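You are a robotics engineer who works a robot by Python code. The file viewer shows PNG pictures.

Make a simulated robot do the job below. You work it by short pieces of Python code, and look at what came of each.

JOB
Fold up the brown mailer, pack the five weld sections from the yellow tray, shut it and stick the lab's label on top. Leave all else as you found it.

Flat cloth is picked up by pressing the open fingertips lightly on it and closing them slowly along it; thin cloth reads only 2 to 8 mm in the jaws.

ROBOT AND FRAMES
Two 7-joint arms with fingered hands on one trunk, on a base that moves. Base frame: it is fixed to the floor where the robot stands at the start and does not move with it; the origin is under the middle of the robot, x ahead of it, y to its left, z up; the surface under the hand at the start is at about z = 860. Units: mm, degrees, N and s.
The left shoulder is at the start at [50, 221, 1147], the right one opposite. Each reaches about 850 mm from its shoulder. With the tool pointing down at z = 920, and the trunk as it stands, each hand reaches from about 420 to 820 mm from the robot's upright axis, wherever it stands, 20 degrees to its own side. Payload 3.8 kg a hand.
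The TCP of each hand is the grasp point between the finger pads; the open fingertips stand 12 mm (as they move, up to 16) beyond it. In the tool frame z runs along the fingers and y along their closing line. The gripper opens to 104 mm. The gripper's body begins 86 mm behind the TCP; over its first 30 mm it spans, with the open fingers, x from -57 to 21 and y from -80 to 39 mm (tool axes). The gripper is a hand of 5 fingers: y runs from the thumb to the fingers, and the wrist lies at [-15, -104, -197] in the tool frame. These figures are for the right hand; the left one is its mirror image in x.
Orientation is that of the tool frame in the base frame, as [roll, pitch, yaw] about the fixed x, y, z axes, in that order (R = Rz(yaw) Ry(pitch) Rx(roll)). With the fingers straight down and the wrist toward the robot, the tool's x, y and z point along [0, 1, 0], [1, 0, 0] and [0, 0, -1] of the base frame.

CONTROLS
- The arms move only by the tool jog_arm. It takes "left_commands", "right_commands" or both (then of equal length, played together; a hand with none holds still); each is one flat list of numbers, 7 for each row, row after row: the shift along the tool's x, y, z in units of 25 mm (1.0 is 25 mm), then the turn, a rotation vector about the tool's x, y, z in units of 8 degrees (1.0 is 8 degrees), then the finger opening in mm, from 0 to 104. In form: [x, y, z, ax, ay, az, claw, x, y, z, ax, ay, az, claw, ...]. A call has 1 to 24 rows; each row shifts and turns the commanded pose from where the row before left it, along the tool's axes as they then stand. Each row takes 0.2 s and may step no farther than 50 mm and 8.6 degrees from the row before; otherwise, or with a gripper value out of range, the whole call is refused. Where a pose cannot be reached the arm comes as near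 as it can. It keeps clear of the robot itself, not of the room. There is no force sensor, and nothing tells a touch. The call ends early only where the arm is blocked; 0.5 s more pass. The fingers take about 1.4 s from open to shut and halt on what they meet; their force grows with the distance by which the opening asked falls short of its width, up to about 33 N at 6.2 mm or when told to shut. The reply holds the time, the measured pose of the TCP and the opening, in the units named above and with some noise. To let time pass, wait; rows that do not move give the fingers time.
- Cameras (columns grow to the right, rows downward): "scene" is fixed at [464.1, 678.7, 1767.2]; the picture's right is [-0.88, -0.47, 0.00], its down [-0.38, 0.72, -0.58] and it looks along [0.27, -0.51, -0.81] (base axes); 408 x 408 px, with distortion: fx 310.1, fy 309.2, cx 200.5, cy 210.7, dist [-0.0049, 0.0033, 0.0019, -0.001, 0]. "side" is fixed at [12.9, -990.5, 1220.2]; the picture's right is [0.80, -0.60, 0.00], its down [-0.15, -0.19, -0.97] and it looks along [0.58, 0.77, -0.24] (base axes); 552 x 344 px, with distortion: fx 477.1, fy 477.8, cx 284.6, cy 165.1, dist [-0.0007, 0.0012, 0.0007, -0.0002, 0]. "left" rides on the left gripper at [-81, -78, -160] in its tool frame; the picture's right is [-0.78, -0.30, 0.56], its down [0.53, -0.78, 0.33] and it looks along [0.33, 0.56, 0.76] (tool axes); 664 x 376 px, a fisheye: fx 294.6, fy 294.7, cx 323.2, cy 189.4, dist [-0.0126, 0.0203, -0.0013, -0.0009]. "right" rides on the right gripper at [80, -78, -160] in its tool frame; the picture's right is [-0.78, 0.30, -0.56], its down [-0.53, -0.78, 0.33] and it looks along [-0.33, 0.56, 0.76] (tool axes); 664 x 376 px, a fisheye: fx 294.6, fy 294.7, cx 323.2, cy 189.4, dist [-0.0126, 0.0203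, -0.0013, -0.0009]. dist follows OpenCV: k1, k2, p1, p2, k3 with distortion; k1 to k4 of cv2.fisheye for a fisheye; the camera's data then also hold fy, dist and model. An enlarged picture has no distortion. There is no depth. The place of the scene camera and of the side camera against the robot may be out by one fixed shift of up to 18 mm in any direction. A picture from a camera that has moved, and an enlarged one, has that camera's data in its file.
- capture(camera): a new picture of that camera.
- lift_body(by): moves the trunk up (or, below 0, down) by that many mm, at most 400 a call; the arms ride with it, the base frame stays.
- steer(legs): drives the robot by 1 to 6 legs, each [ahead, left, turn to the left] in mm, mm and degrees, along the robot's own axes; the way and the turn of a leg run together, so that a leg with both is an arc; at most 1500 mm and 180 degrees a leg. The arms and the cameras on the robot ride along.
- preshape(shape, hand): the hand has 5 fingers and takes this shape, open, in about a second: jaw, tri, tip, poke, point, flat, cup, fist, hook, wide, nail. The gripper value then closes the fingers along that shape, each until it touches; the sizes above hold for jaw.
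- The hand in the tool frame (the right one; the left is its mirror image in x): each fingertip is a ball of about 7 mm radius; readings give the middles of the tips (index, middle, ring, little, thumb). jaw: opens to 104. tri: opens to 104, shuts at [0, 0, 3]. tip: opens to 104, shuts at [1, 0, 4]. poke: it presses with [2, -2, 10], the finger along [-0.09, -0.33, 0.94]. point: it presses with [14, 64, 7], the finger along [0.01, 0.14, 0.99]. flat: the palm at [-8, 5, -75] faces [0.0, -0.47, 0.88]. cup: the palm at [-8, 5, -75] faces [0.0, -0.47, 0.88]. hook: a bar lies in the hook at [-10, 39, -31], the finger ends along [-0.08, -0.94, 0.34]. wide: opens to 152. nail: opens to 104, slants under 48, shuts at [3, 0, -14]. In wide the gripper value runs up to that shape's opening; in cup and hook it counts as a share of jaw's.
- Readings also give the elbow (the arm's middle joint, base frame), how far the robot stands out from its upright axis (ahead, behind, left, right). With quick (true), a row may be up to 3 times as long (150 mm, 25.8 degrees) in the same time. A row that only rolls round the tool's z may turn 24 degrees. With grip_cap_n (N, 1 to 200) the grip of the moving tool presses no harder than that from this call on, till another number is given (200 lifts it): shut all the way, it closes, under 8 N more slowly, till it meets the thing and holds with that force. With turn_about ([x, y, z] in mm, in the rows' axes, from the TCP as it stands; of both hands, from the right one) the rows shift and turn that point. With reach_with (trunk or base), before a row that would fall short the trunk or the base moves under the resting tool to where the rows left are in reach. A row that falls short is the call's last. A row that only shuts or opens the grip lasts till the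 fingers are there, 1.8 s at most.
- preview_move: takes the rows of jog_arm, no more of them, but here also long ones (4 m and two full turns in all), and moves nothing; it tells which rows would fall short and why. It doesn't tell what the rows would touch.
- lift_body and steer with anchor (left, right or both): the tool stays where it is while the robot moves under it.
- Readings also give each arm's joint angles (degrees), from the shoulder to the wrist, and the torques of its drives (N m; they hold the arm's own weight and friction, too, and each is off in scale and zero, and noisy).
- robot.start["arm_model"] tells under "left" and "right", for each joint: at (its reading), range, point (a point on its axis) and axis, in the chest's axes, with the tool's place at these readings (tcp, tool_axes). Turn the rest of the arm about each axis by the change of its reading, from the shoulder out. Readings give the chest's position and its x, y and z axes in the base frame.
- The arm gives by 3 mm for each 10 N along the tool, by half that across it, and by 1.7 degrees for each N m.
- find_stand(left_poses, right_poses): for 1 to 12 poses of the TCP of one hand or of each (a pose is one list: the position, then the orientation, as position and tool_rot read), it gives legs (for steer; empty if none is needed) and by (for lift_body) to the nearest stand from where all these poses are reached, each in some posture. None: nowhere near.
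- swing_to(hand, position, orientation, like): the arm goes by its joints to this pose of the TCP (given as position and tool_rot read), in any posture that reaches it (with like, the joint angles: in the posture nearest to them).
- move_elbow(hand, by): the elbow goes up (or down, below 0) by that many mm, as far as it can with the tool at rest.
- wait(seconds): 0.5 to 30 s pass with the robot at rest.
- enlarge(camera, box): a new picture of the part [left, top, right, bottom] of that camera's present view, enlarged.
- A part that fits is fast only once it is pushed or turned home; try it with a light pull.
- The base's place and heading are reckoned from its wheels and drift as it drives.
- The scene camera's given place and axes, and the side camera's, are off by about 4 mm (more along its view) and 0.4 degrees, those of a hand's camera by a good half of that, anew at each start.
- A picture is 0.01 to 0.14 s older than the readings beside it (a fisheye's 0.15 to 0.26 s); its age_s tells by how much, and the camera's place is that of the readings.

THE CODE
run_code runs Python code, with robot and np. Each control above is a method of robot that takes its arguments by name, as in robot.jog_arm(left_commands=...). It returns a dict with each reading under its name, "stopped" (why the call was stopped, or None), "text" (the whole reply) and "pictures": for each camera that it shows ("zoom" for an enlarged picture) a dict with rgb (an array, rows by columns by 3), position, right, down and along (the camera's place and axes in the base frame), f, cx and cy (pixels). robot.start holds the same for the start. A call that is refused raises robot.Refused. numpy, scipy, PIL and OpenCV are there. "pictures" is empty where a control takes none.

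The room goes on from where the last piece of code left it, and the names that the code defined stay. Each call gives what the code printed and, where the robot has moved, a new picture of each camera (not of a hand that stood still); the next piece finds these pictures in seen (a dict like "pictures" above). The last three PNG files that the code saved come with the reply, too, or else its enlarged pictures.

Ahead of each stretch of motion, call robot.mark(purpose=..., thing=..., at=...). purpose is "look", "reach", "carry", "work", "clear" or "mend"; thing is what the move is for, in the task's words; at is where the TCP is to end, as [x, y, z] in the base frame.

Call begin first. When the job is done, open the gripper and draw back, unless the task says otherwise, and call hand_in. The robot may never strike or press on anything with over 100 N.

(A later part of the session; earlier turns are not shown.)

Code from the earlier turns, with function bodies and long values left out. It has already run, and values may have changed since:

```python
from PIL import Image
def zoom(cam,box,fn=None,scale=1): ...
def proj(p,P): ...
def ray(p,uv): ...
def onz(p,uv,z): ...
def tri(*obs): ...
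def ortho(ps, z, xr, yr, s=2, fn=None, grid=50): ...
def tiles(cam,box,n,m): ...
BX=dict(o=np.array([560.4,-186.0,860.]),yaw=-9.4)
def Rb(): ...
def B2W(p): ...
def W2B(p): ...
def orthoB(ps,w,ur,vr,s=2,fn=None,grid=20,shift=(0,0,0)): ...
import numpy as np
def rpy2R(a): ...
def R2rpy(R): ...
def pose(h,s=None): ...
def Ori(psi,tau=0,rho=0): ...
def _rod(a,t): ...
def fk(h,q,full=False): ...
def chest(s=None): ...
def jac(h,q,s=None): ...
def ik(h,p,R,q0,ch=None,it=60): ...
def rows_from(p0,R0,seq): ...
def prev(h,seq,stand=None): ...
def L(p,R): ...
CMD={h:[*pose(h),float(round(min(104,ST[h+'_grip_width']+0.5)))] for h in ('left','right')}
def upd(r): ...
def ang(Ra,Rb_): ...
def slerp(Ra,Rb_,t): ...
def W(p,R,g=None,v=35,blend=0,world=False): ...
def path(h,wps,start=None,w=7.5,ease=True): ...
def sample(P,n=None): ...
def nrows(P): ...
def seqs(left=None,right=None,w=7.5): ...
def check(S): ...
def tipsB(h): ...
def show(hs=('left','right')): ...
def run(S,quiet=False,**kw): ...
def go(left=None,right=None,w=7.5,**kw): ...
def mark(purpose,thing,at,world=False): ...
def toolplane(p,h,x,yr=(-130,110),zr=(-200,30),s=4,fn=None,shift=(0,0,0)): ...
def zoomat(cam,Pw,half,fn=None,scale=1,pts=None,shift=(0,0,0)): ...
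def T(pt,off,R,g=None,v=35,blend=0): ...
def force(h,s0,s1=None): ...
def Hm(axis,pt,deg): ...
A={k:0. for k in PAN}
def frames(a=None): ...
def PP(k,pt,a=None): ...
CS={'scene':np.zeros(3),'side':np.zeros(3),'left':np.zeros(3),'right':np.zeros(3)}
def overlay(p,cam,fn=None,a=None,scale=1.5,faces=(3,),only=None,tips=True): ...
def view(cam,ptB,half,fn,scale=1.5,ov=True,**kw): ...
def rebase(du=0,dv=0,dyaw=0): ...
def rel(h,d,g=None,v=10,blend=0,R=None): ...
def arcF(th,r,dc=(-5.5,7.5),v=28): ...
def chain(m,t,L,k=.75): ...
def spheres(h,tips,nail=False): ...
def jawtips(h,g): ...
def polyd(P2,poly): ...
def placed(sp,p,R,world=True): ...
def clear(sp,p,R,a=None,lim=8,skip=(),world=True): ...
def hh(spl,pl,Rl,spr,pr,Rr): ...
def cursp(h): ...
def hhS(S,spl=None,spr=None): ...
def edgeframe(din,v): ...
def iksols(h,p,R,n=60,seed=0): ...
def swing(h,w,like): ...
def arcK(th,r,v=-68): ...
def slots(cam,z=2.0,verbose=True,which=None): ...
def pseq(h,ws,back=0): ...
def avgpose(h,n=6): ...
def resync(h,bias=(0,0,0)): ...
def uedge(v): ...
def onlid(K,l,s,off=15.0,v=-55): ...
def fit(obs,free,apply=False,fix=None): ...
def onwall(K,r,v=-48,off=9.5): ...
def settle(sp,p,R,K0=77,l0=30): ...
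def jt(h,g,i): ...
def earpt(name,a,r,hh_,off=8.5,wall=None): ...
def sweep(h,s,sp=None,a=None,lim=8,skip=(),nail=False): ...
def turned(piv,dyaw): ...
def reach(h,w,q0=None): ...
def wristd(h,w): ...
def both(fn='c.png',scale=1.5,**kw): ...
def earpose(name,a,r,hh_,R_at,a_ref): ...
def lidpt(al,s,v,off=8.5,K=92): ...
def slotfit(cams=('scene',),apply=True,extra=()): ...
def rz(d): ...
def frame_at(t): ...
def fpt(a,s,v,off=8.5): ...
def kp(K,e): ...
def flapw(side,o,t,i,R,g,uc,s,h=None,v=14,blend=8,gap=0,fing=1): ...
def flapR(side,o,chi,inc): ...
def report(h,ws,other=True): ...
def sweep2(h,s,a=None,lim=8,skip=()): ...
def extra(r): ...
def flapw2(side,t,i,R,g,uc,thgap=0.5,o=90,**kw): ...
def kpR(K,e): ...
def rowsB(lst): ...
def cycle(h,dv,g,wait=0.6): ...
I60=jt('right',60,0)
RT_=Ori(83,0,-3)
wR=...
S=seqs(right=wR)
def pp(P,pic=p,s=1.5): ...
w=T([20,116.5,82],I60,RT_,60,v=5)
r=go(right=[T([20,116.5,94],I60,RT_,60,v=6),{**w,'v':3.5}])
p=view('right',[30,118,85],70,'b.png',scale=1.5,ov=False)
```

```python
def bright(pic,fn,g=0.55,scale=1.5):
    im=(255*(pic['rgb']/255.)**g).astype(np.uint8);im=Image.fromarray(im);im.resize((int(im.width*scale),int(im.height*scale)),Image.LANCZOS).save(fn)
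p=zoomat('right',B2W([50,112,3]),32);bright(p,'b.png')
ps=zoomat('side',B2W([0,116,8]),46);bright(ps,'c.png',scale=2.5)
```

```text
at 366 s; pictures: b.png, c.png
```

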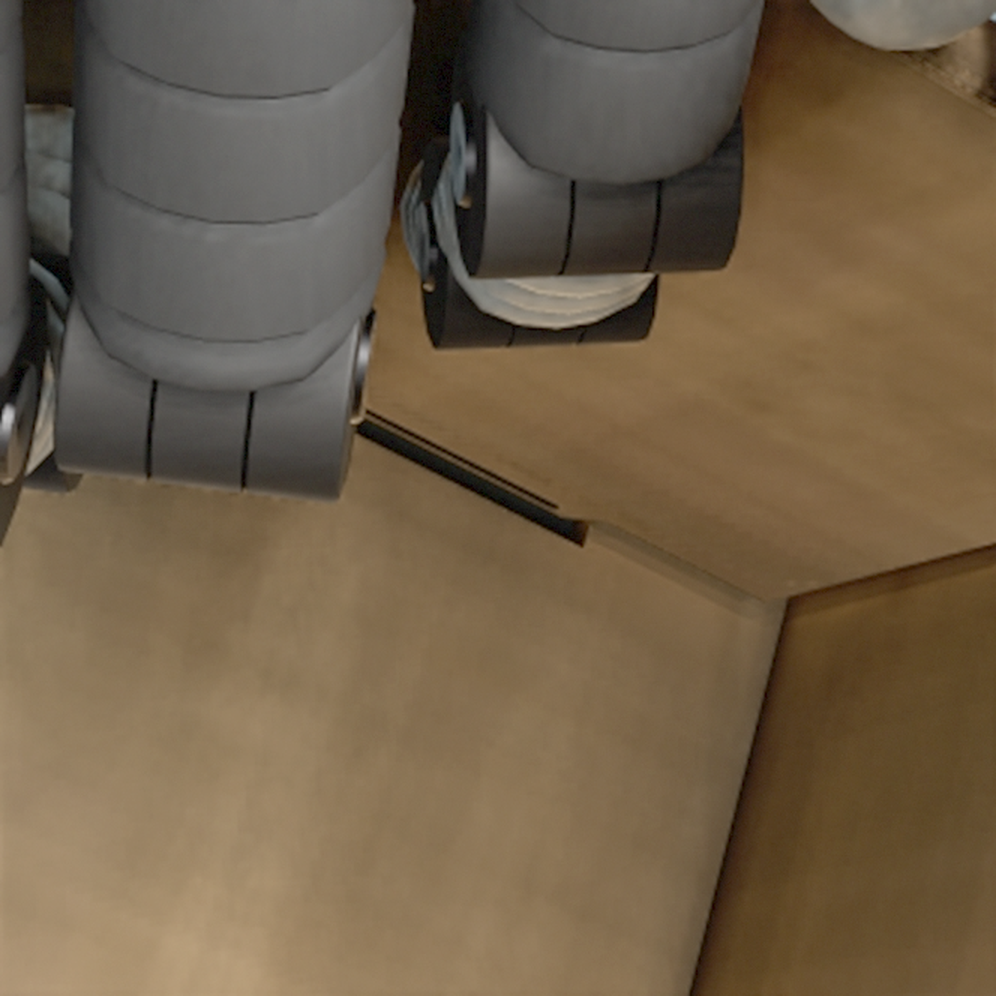

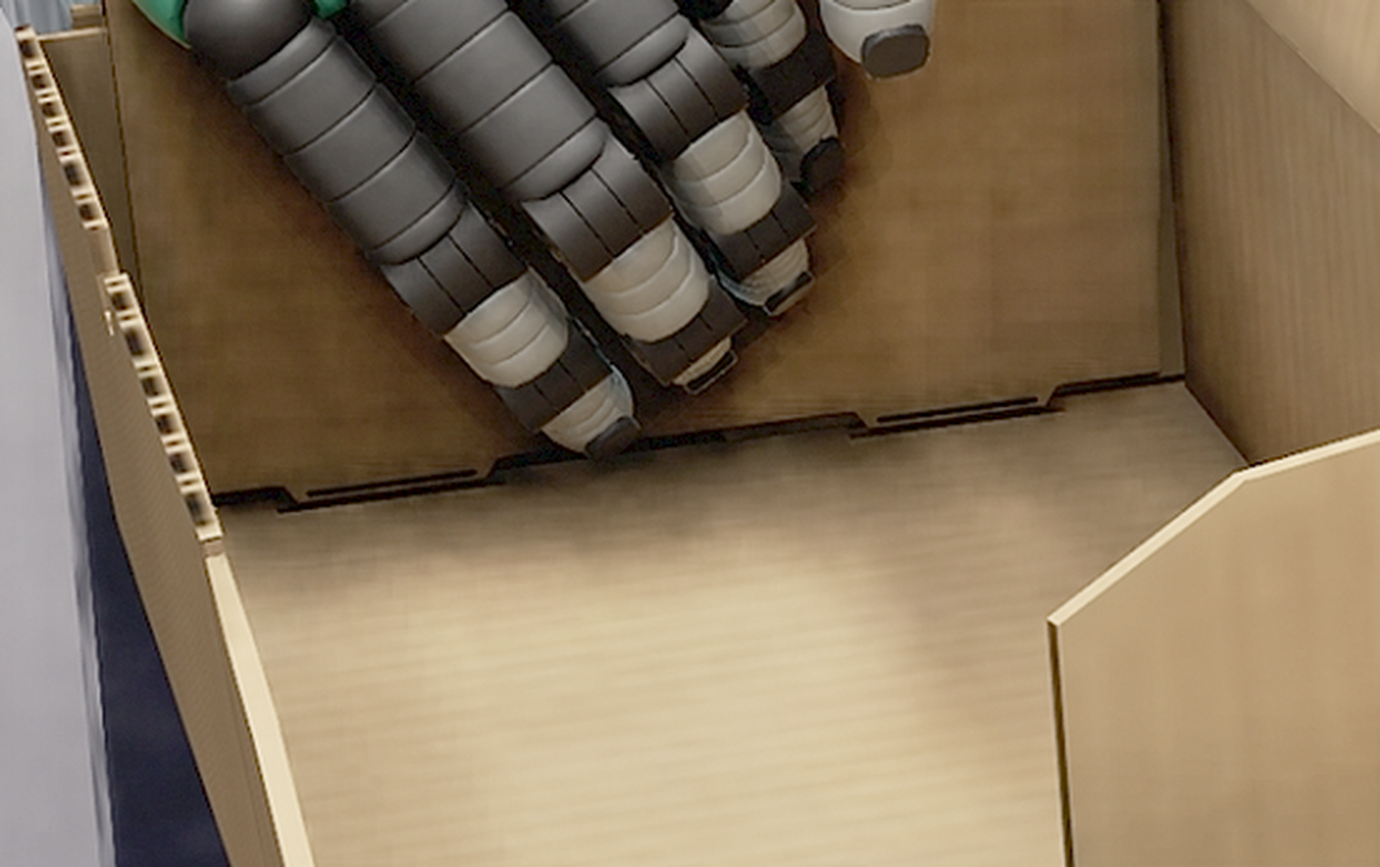

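```python
r=go(left=[rel('left',[0,0,-5],v=2)],right=[T([20,117,77],I60,Ori(85,0,-3),60,v=2)]);extra(r)
p=view('right',[30,118,85],70,'b.png',scale=1.5,ov=False)
ps=zoomat('side',B2W([0,116,8]),46);bright(ps,'c.png',scale=2.5)
```

```text
t 367.0
left tcpB [-10.7 125.7  19.5] err [ 1.7 -1.2  7.5] rot 0.3 g 15.5 q [78, 46, -78, 89, -86, 41, 113]
   tips [[-14.4, 109.6, 14.6], [0.4, 109.1, 24.1], [12.7, 108.6, 34.2], [19.5, 109.6, 52.6], [-10.4, 129.6, 19.0]]
right tcpB [21.6 81.  92.9] err [-0.9  1.3 12.2] rot 1.7 g 59.8 q [89, 0, -62, 34, 92, -72, -57]
   tips [[18.9, 119.4, 89.7], [35.4, 116.9, 92.0], [52.9, 114.6, 95.9], [67.4, 116.7, 107.8], [18.6, 43.1, 89.0]]
at 367 s; pictures: scene, side, b.png, c.png
```

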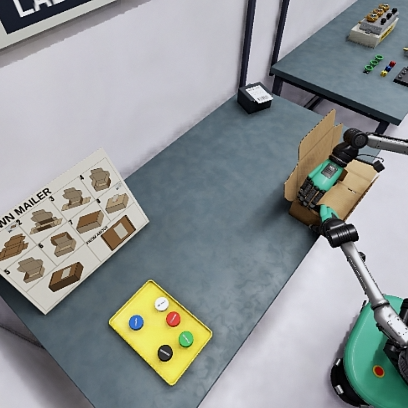

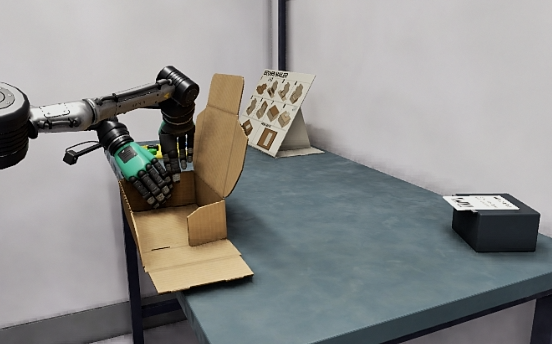

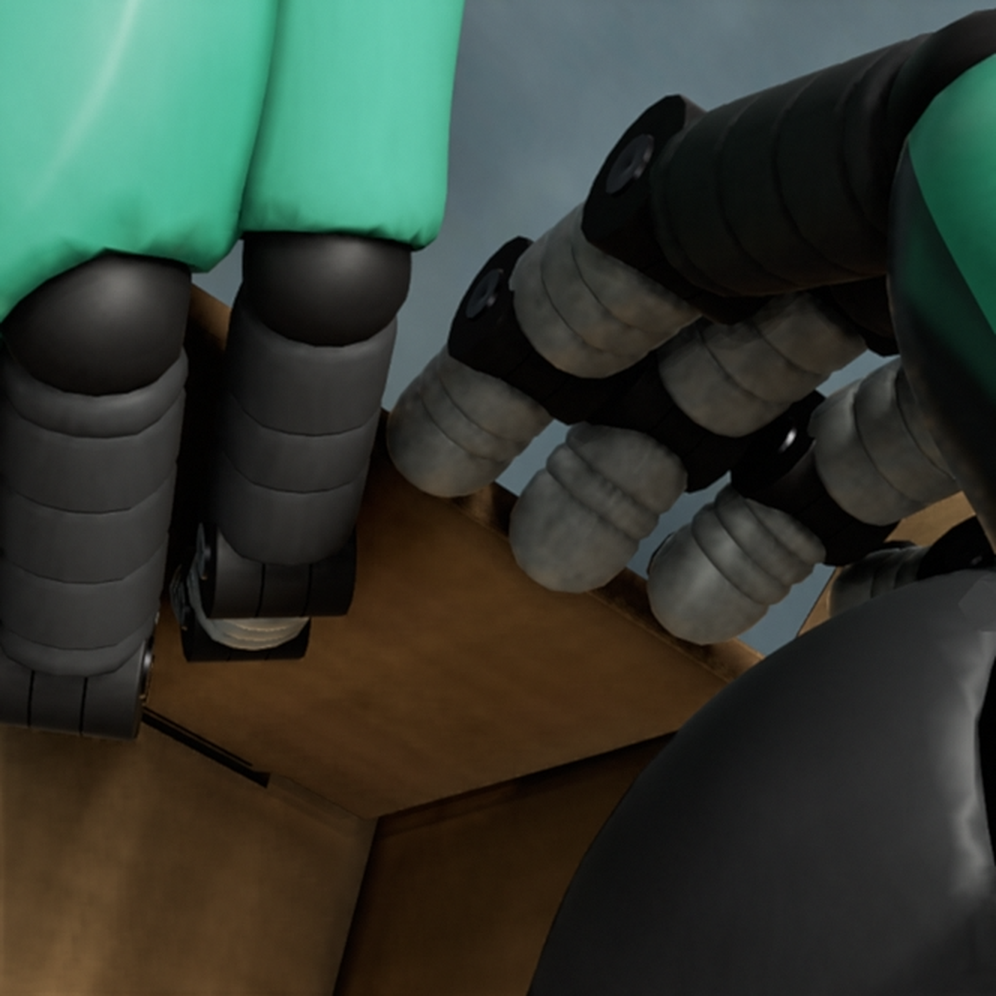

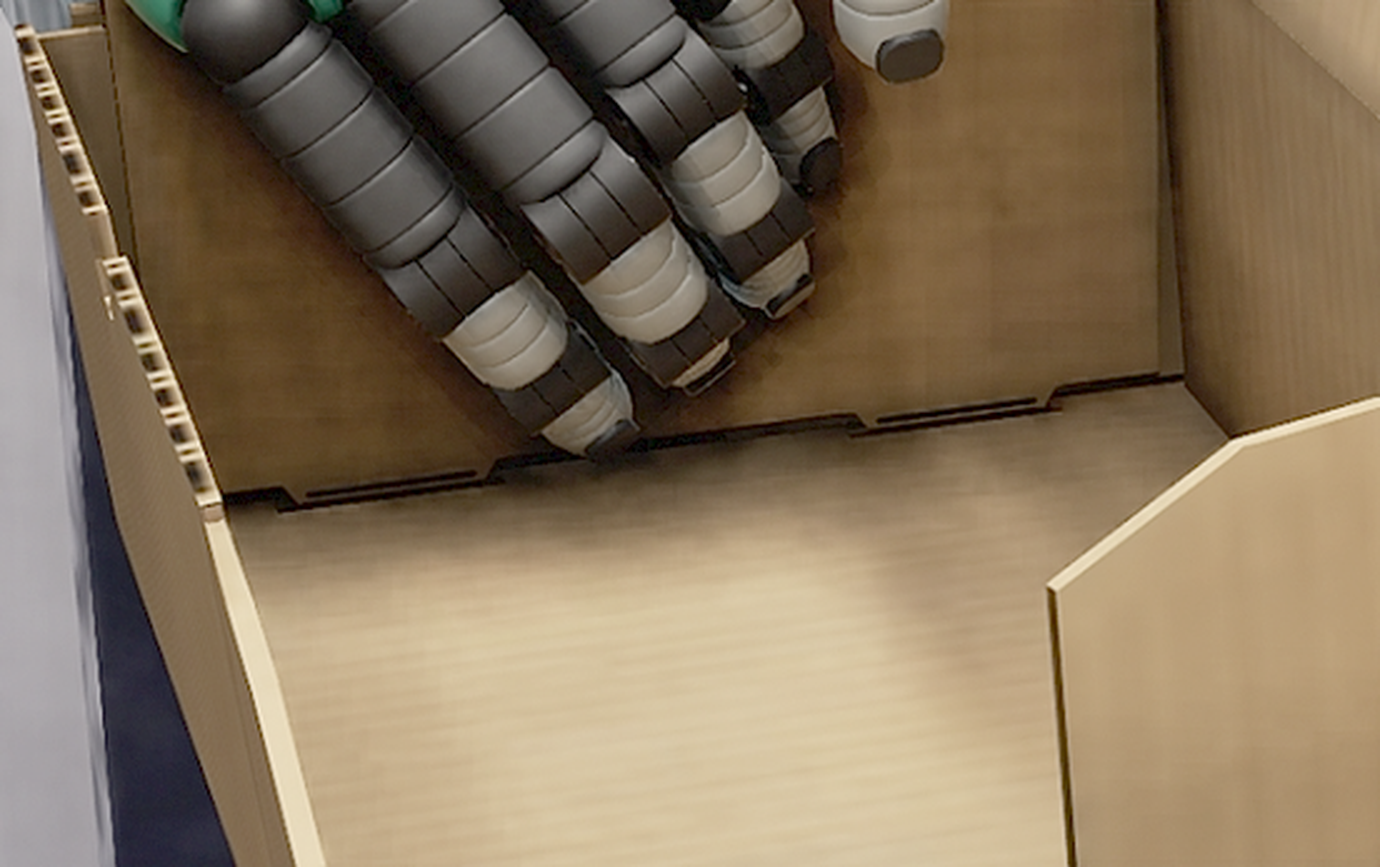

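```python
r=go(left=[rel('left',[0,0,5],v=4)],right=[T([20,115,86],I60,Ori(84,0,-3),60,v=4)]);extra(r)
pz=zoomat('scene',B2W([-42,-117,3]),34)
im1=orthoB(pz,3,[-70,-14],[-135,-100],14,grid=5,shift=CS['scene']);im1.save('a.png')
c=robot.capture(camera='right')['pictures']['right'];print(proj(c,B2W([-42,-117,3])))
pz2=zoomat('side',B2W([-42,-117,3]),46);bright(pz2,'c.png',scale=2.5)
pl=view('left',[-70,120,60],60,'b.png',scale=1.5,ov=False);bright(pl,'b.png')
```

```text
t 368.3
left tcpB [-10.6 125.8  20. ] err [ 1.8 -1.1  3. ] rot 0.3 g 15.7 q [78, 46, -78, 89, -86, 41, 113]
   tips [[-14.3, 109.6, 15.1], [-0.4, 109.6, 23.0], [13.7, 108.0, 35.0], [19.6, 109.5, 53.1], [-10.2, 129.7, 19.5]]
right tcpB [22.8 78.4 93.9] err [0.9 0.8 4.2] rot 1.2 g 60.8 q [89, 1, -63, 37, 91, -72, -54]
   tips [[20.8, 116.8, 90.4], [38.2, 115.2, 90.2], [54.7, 111.5, 96.5], [69.2, 113.4, 108.3], [19.0, 40.5, 90.3]]
[[125.99366296 447.88595161]]
at 368 s; pictures: scene, side, a.png, c.png, b.png
```

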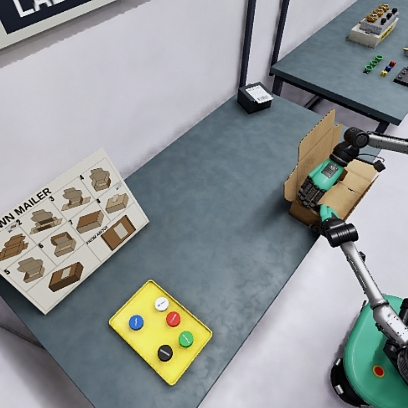

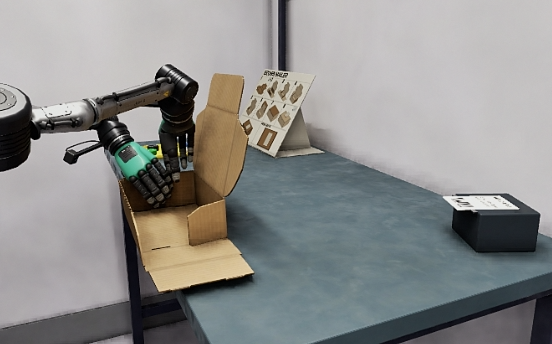

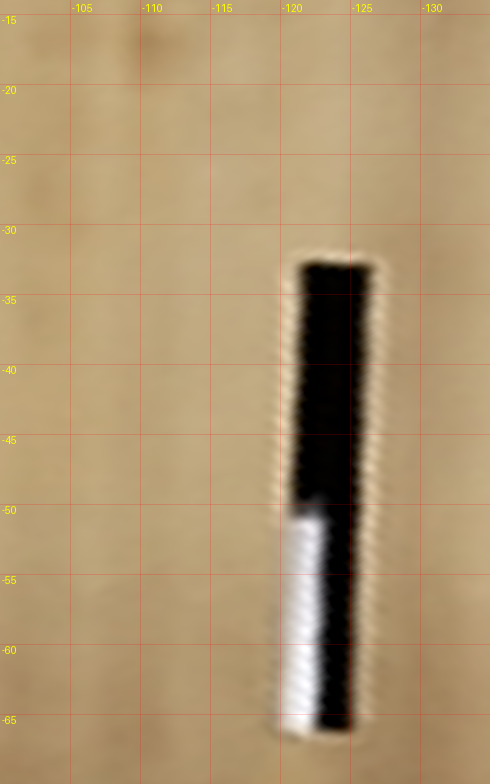

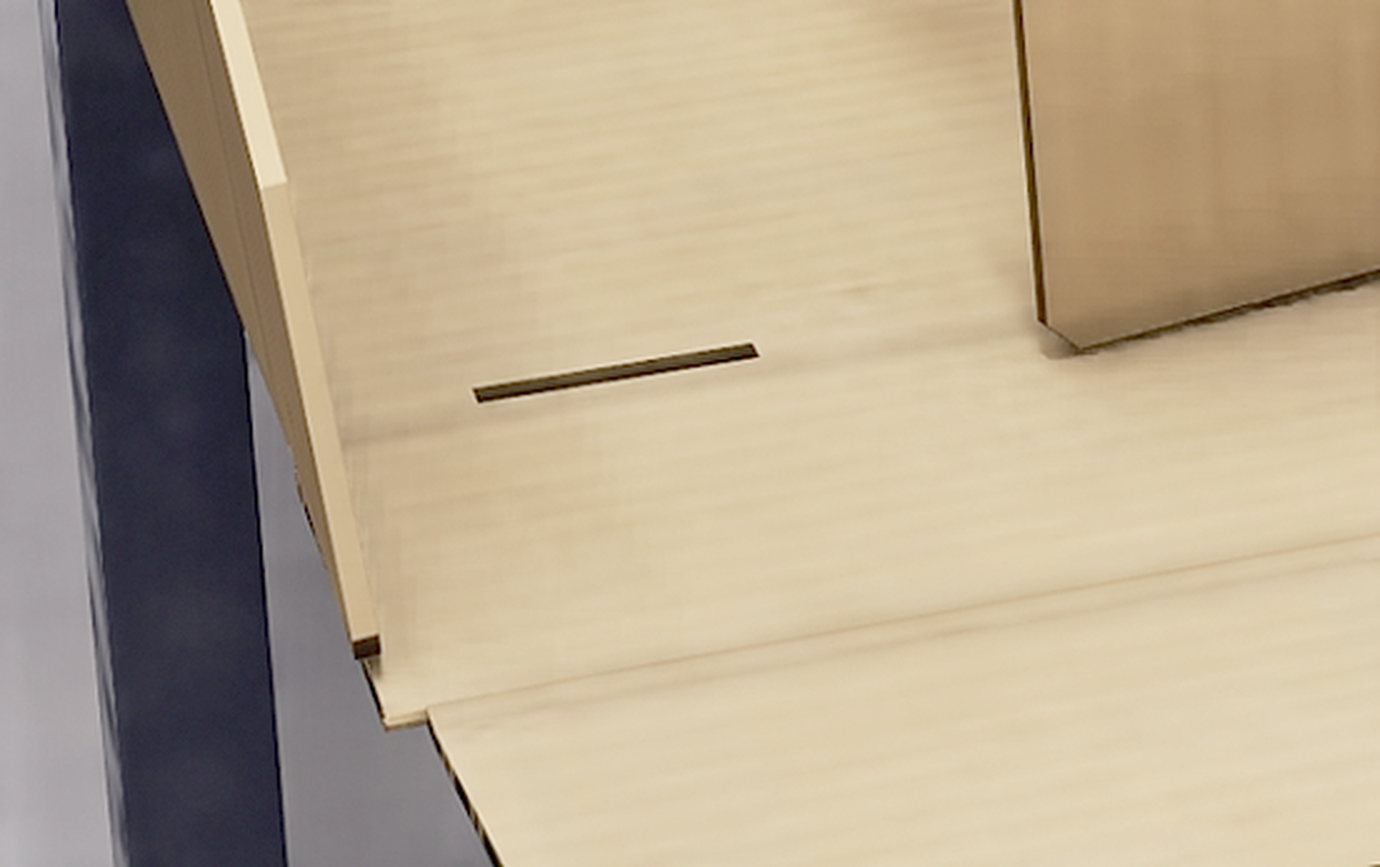

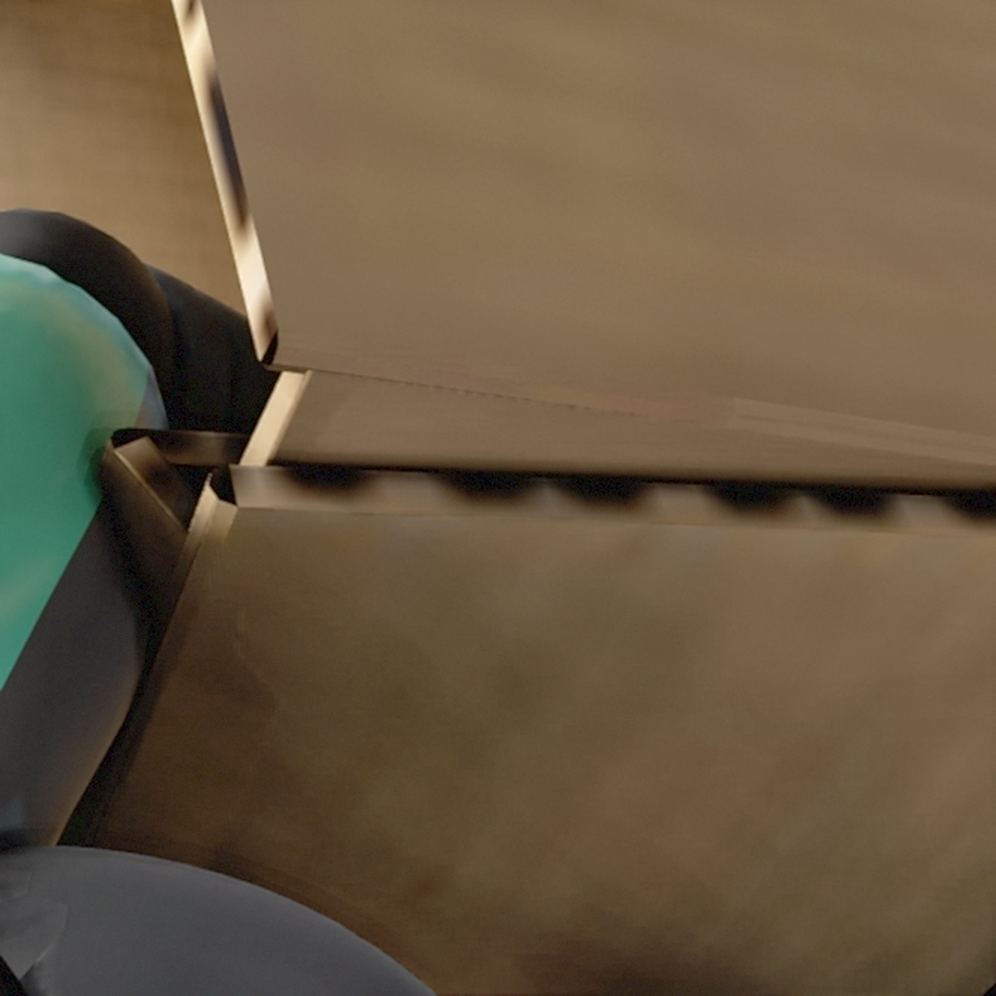

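```python
pl0=W2B(CMD['left'][0])
r=run(seqs(left=[W([pl0[0],pl0[1],24],Ori(-90,0,27),0,v=4)],w=3),grip_cap_n=7);extra(r)
r=go(right=[T([20,118.5,92],I60,Ori(85,0,-2),60,v=4)]);extra(r)
slots('side',which=[(-42,-116.9)]);slots('scene',which=[(-42,-116.9)])
p=view('right',[30,118,85],70,'b.png',scale=1.5,ov=False)
ps=zoomat('side',B2W([0,116,40]),60);bright(ps,'c.png',scale=2.5)
```

```text
t 369.9
left tcpB [-12.1 126.8  23. ] err [ 0.3 -0.1 -1. ] rot 0.4 g 13.9 q [80, 44, -78, 85, -84, 47, 112]
   tips [[-15.6, 109.8, 17.1], [-1.4, 109.6, 25.8], [13.3, 110.4, 34.6], [20.1, 108.7, 53.2], [-12.3, 131.1, 21.8]]
t 371.0
right tcpB [23.4 81.6 95.4] err [ 0.8  0.4 -0.2] rot 0.4 g 60.6 q [92, -2, -65, 30, 95, -73, -58]
   tips [[20.6, 117.1, 91.5], [37.8, 118.9, 92.4], [54.7, 115.3, 96.9], [69.5, 117.6, 108.4], [20.4, 43.6, 92.2]]
side {(-42, -116.9): (np.float64(11.2), np.float64(1.3))}
scene {(-42, -116.9): (np.float64(10.1), np.float64(-1.6))}
at 371 s; pictures: scene, left, side, b.png, c.png
```

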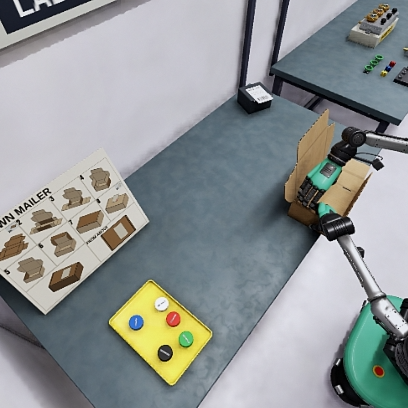

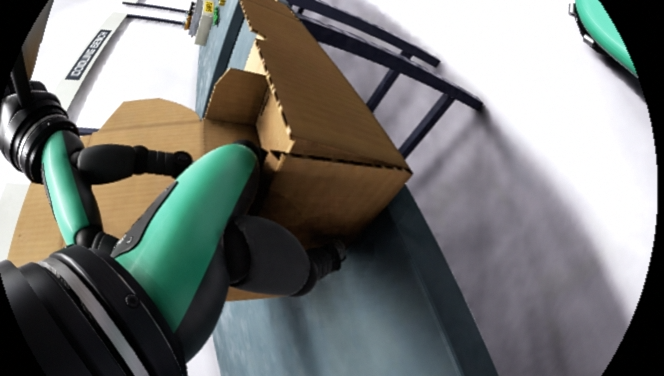

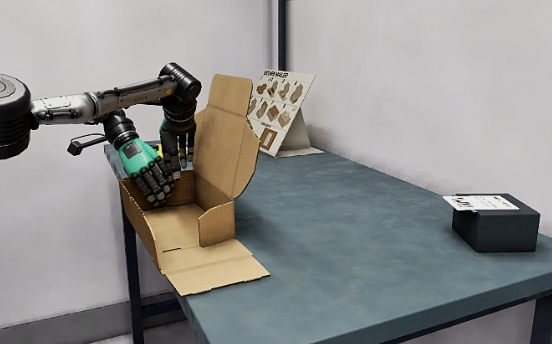

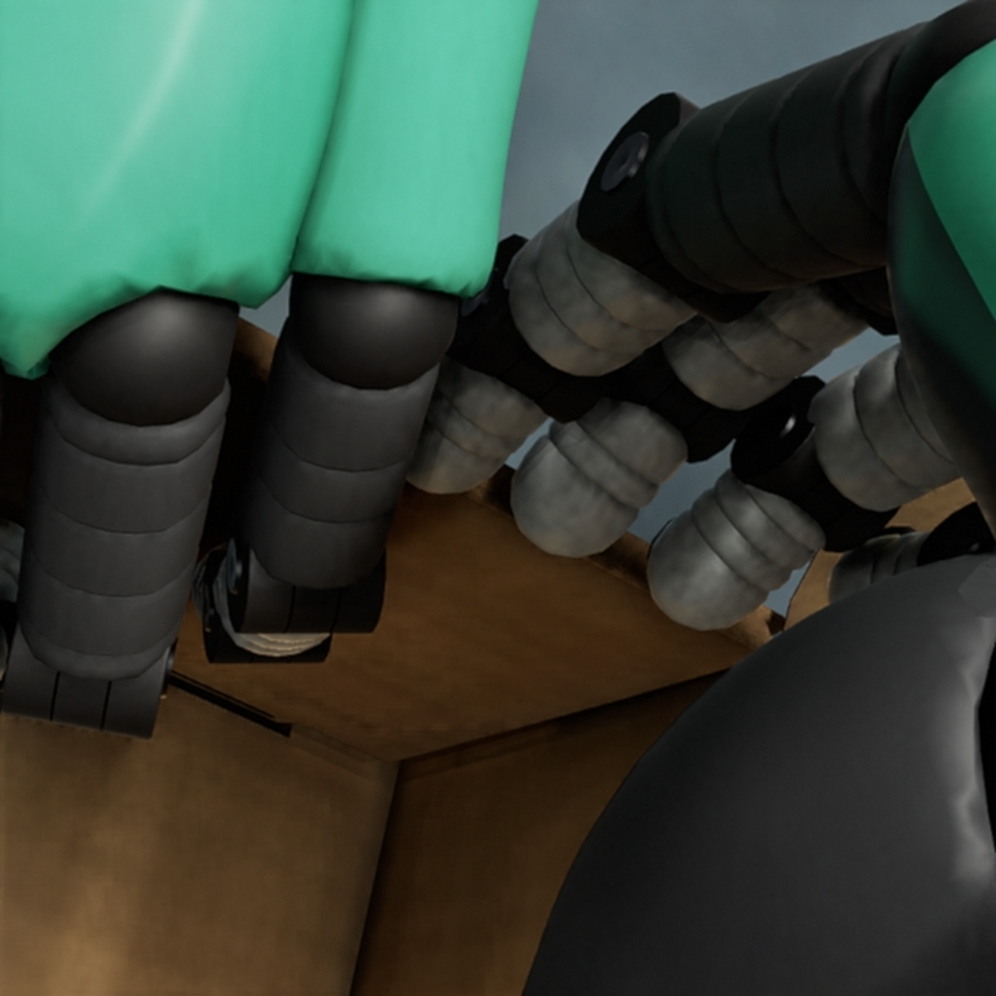

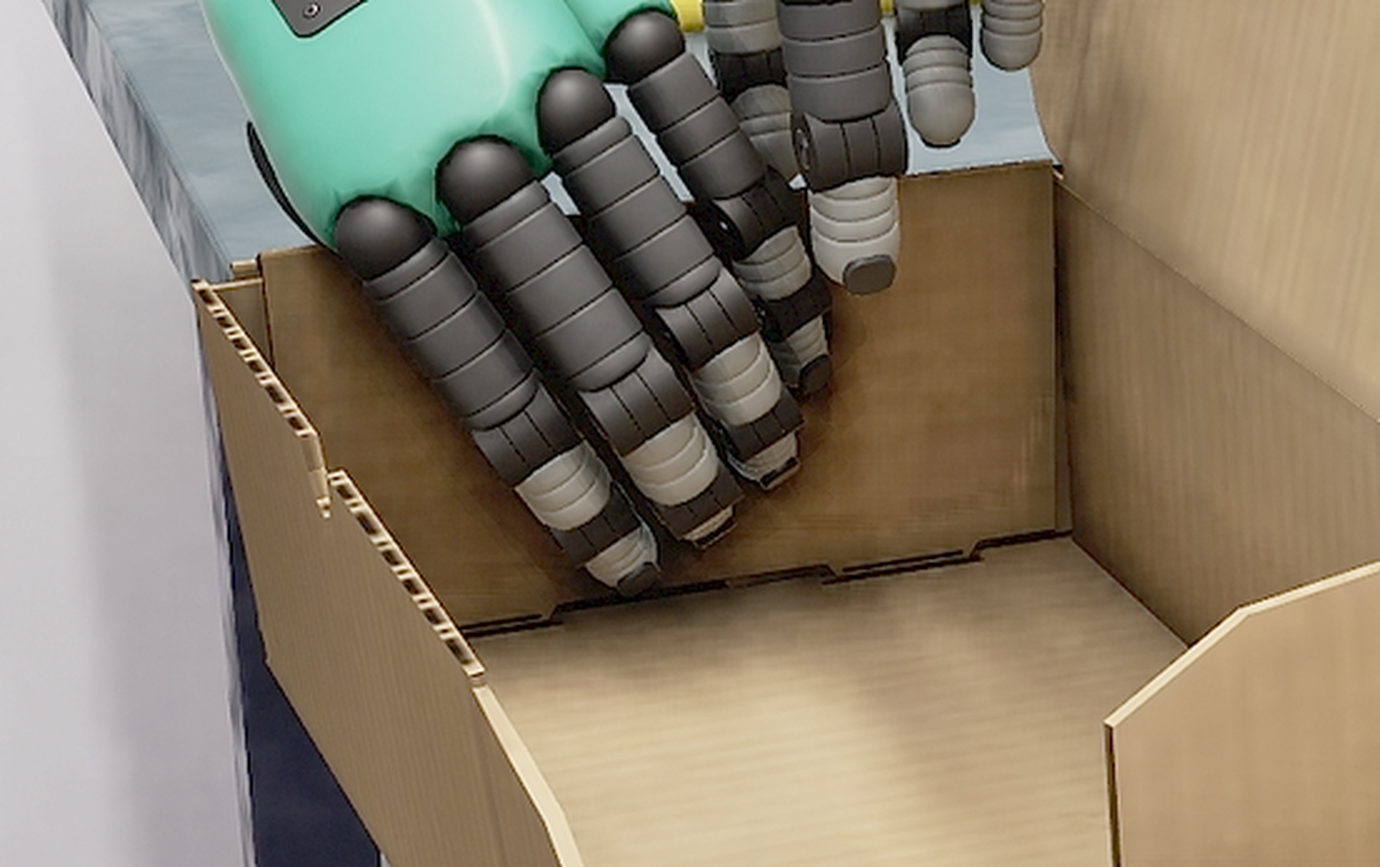

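```python
BX.update(turned([-12,120],2.6));show()
Rp=Ori(84,0,-2)
r=go(right=[T([21,119.5,92],I60,Rp,60,v=4)],quiet=True)
r=go(right=[T([21,118.5,84],I60,Rp,60,v=3),T([21,115.5,74],I60,Rp,60,v=2.5)]);extra(r);show(['left'])
p=view('right',[30,118,85],70,'b.png',scale=1.5,ov=False)
ps=zoomat('side',B2W([0,116,40]),60);bright(ps,'c.png',scale=2.5)
```

```text
left tcpB [-11.  126.6  23.3] err [ 1.  -0.3 -0.7] rot 0.4 g 13.5 q [80, 44, -78, 85, -83, 47, 112]
   tips [[-15.2, 109.8, 17.5], [-1.6, 108.6, 25.2], [12.9, 109.3, 35.8], [20.1, 108.3, 52.5], [-11.0, 130.9, 22.1]]
right tcpB [21.7 80.  95.4] err [ 0.8  0.4 -0.2] rot 0.4 g 60.6 q [92, -2, -65, 30, 95, -73, -58]
   tips [[20.4, 115.6, 91.5], [37.7, 116.6, 92.4], [54.4, 112.3, 96.9], [69.3, 114.0, 108.4], [16.9, 42.2, 92.2]]
t 374.5
right tcpB [21.8 81.  90.6] err [-1.2  2.9 13. ] rot 2.1 g 60.3 q [94, -3, -74, 26, 106, -71, -63]
   tips [[20.3, 119.3, 87.6], [36.6, 115.4, 89.2], [53.5, 114.3, 93.5], [68.2, 116.1, 105.2], [18.2, 43.2, 86.4]]
left tcpB [-12.6 125.4  23.6] err [-0.5 -1.5 -0.4] rot 0.3 g 13.3 q [80, 44, -78, 85, -83, 47, 112]
   tips [[-16.0, 108.7, 18.3], [-3.1, 107.4, 25.6], [12.7, 108.8, 35.2], [18.4, 107.1, 52.9], [-9.6, 129.9, 22.1]]
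at 375 s; pictures: scene, right, side, b.png, c.png
```

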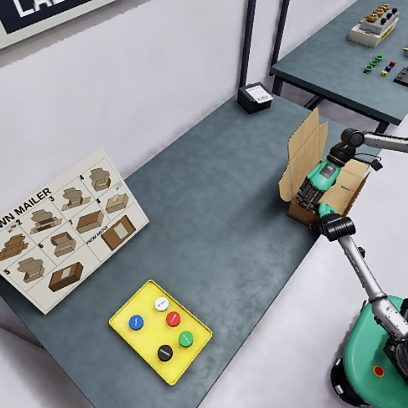

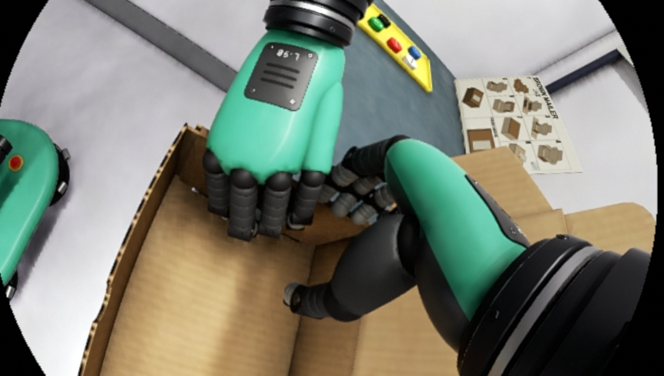

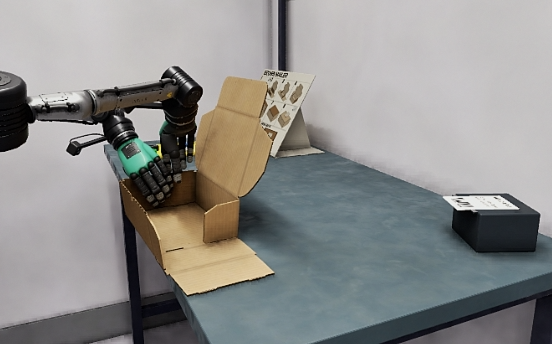

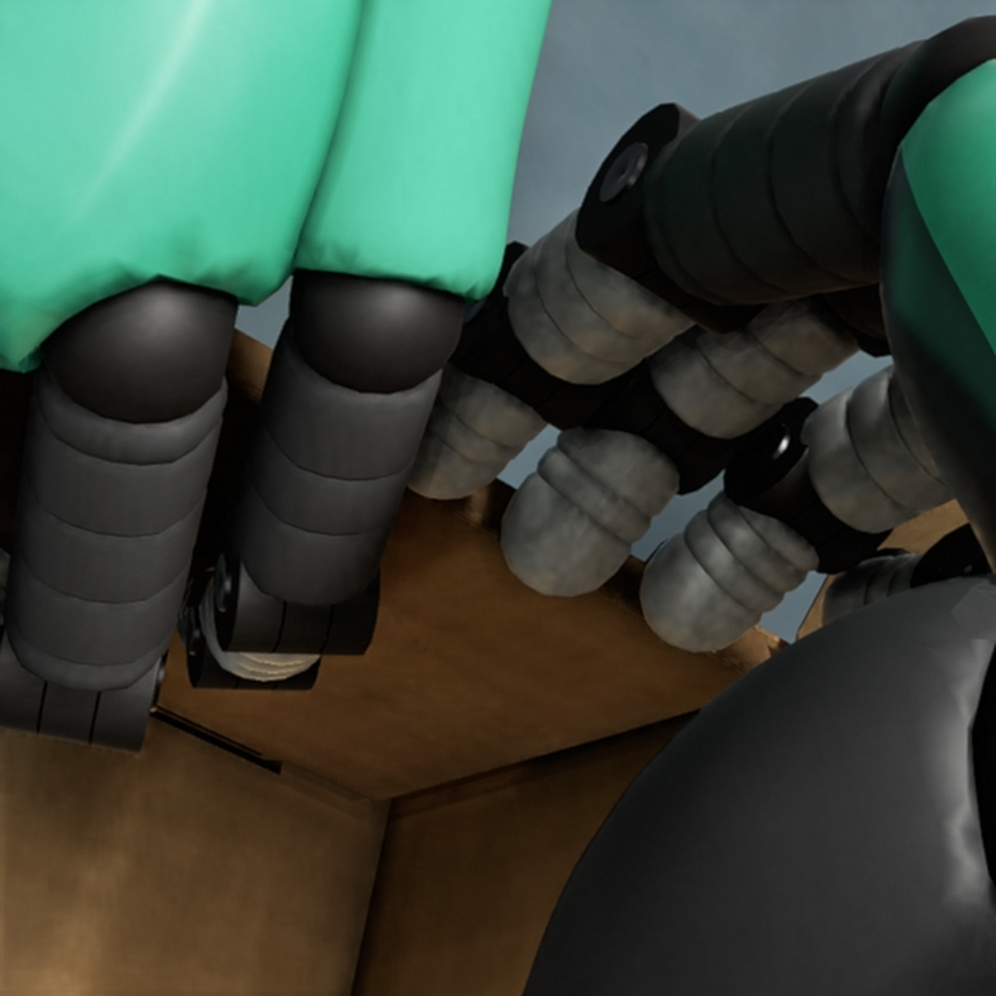

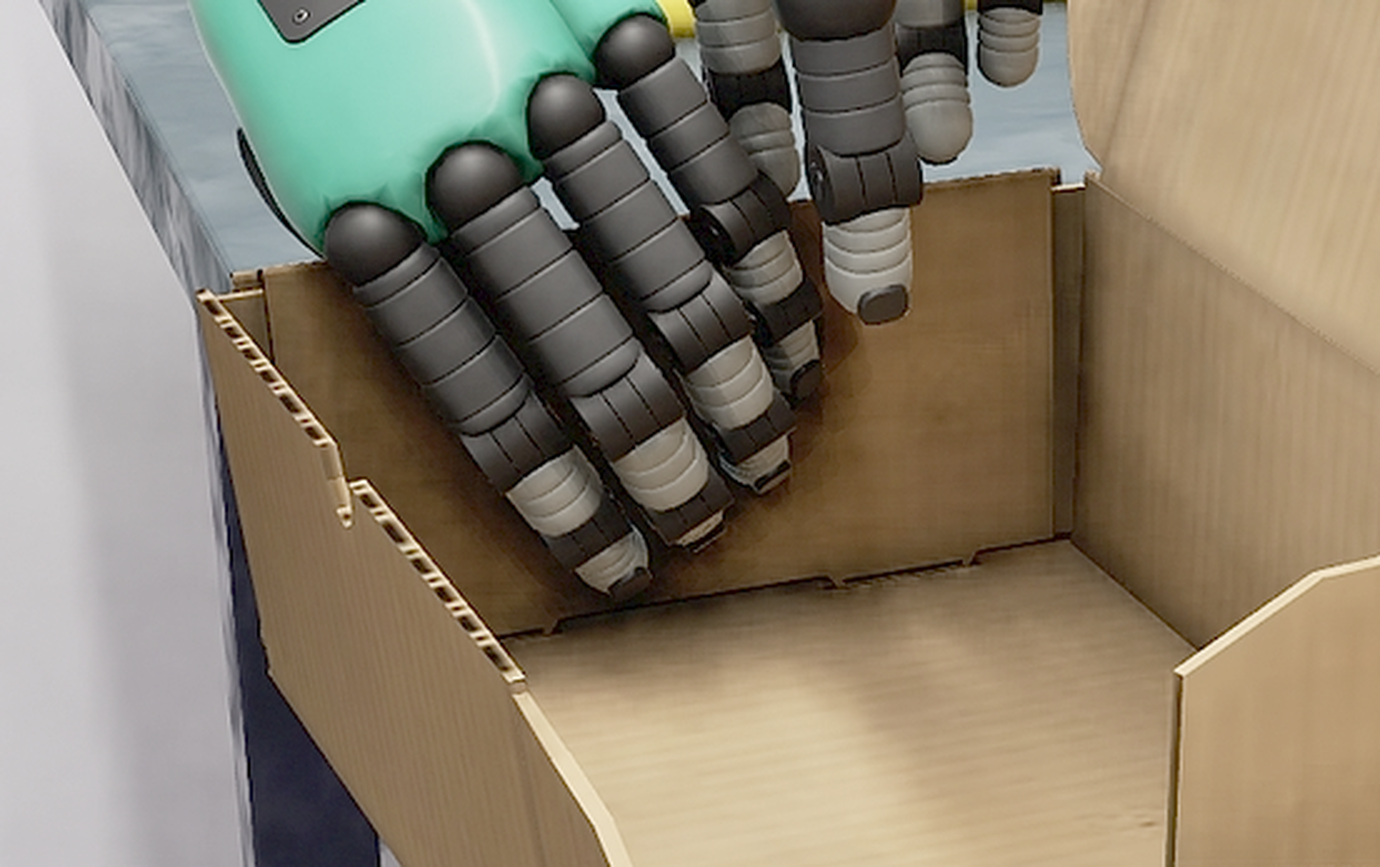

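```python
r=go(right=[T([21,115,69.5],I60,Rp,60,v=2)]);extra(r)
r=upd(robot.wait(seconds=1.0));extra(r);show()
p=zoomat('right',B2W([50,112,3]),32);bright(p,'b.png')
ps=zoomat('side',B2W([0,116,40]),60);bright(ps,'c.png',scale=2.5)
pl=view('left',[-70,120,60],60,'a.png',scale=1.5,ov=False);bright(pl,'a.png')
```

```text
t 376.1
right tcpB [21.9 81.5 90.4] err [-1.   3.9 17.3] rot 2.8 g 59.7 q [94, -3, -74, 26, 107, -71, -64]
   tips [[20.3, 119.8, 87.7], [36.8, 116.8, 89.0], [53.5, 114.8, 93.8], [68.1, 116.5, 105.6], [18.5, 43.7, 85.8]]
left tcpB [-13.  127.   24.9] err [-0.9  0.1  0.9] rot 0.2 g 14.1 q [80, 44, -78, 85, -83, 47, 112]
   tips [[-17.6, 110.1, 19.6], [-3.6, 108.9, 26.8], [12.2, 110.3, 36.5], [18.0, 108.6, 54.2], [-10.8, 131.8, 23.9]]
right tcpB [23.1 82.5 91.4] err [ 0.1  5.  18.3] rot 2.8 g 60.2 q [94, -3, -74, 26, 107, -71, -64]
   tips [[22.1, 121.8, 88.9], [38.1, 117.8, 90.0], [54.8, 115.8, 94.8], [69.3, 117.5, 106.6], [19.6, 44.8, 86.8]]
at 377 s; pictures: scene, side, b.png, c.png, a.png
```

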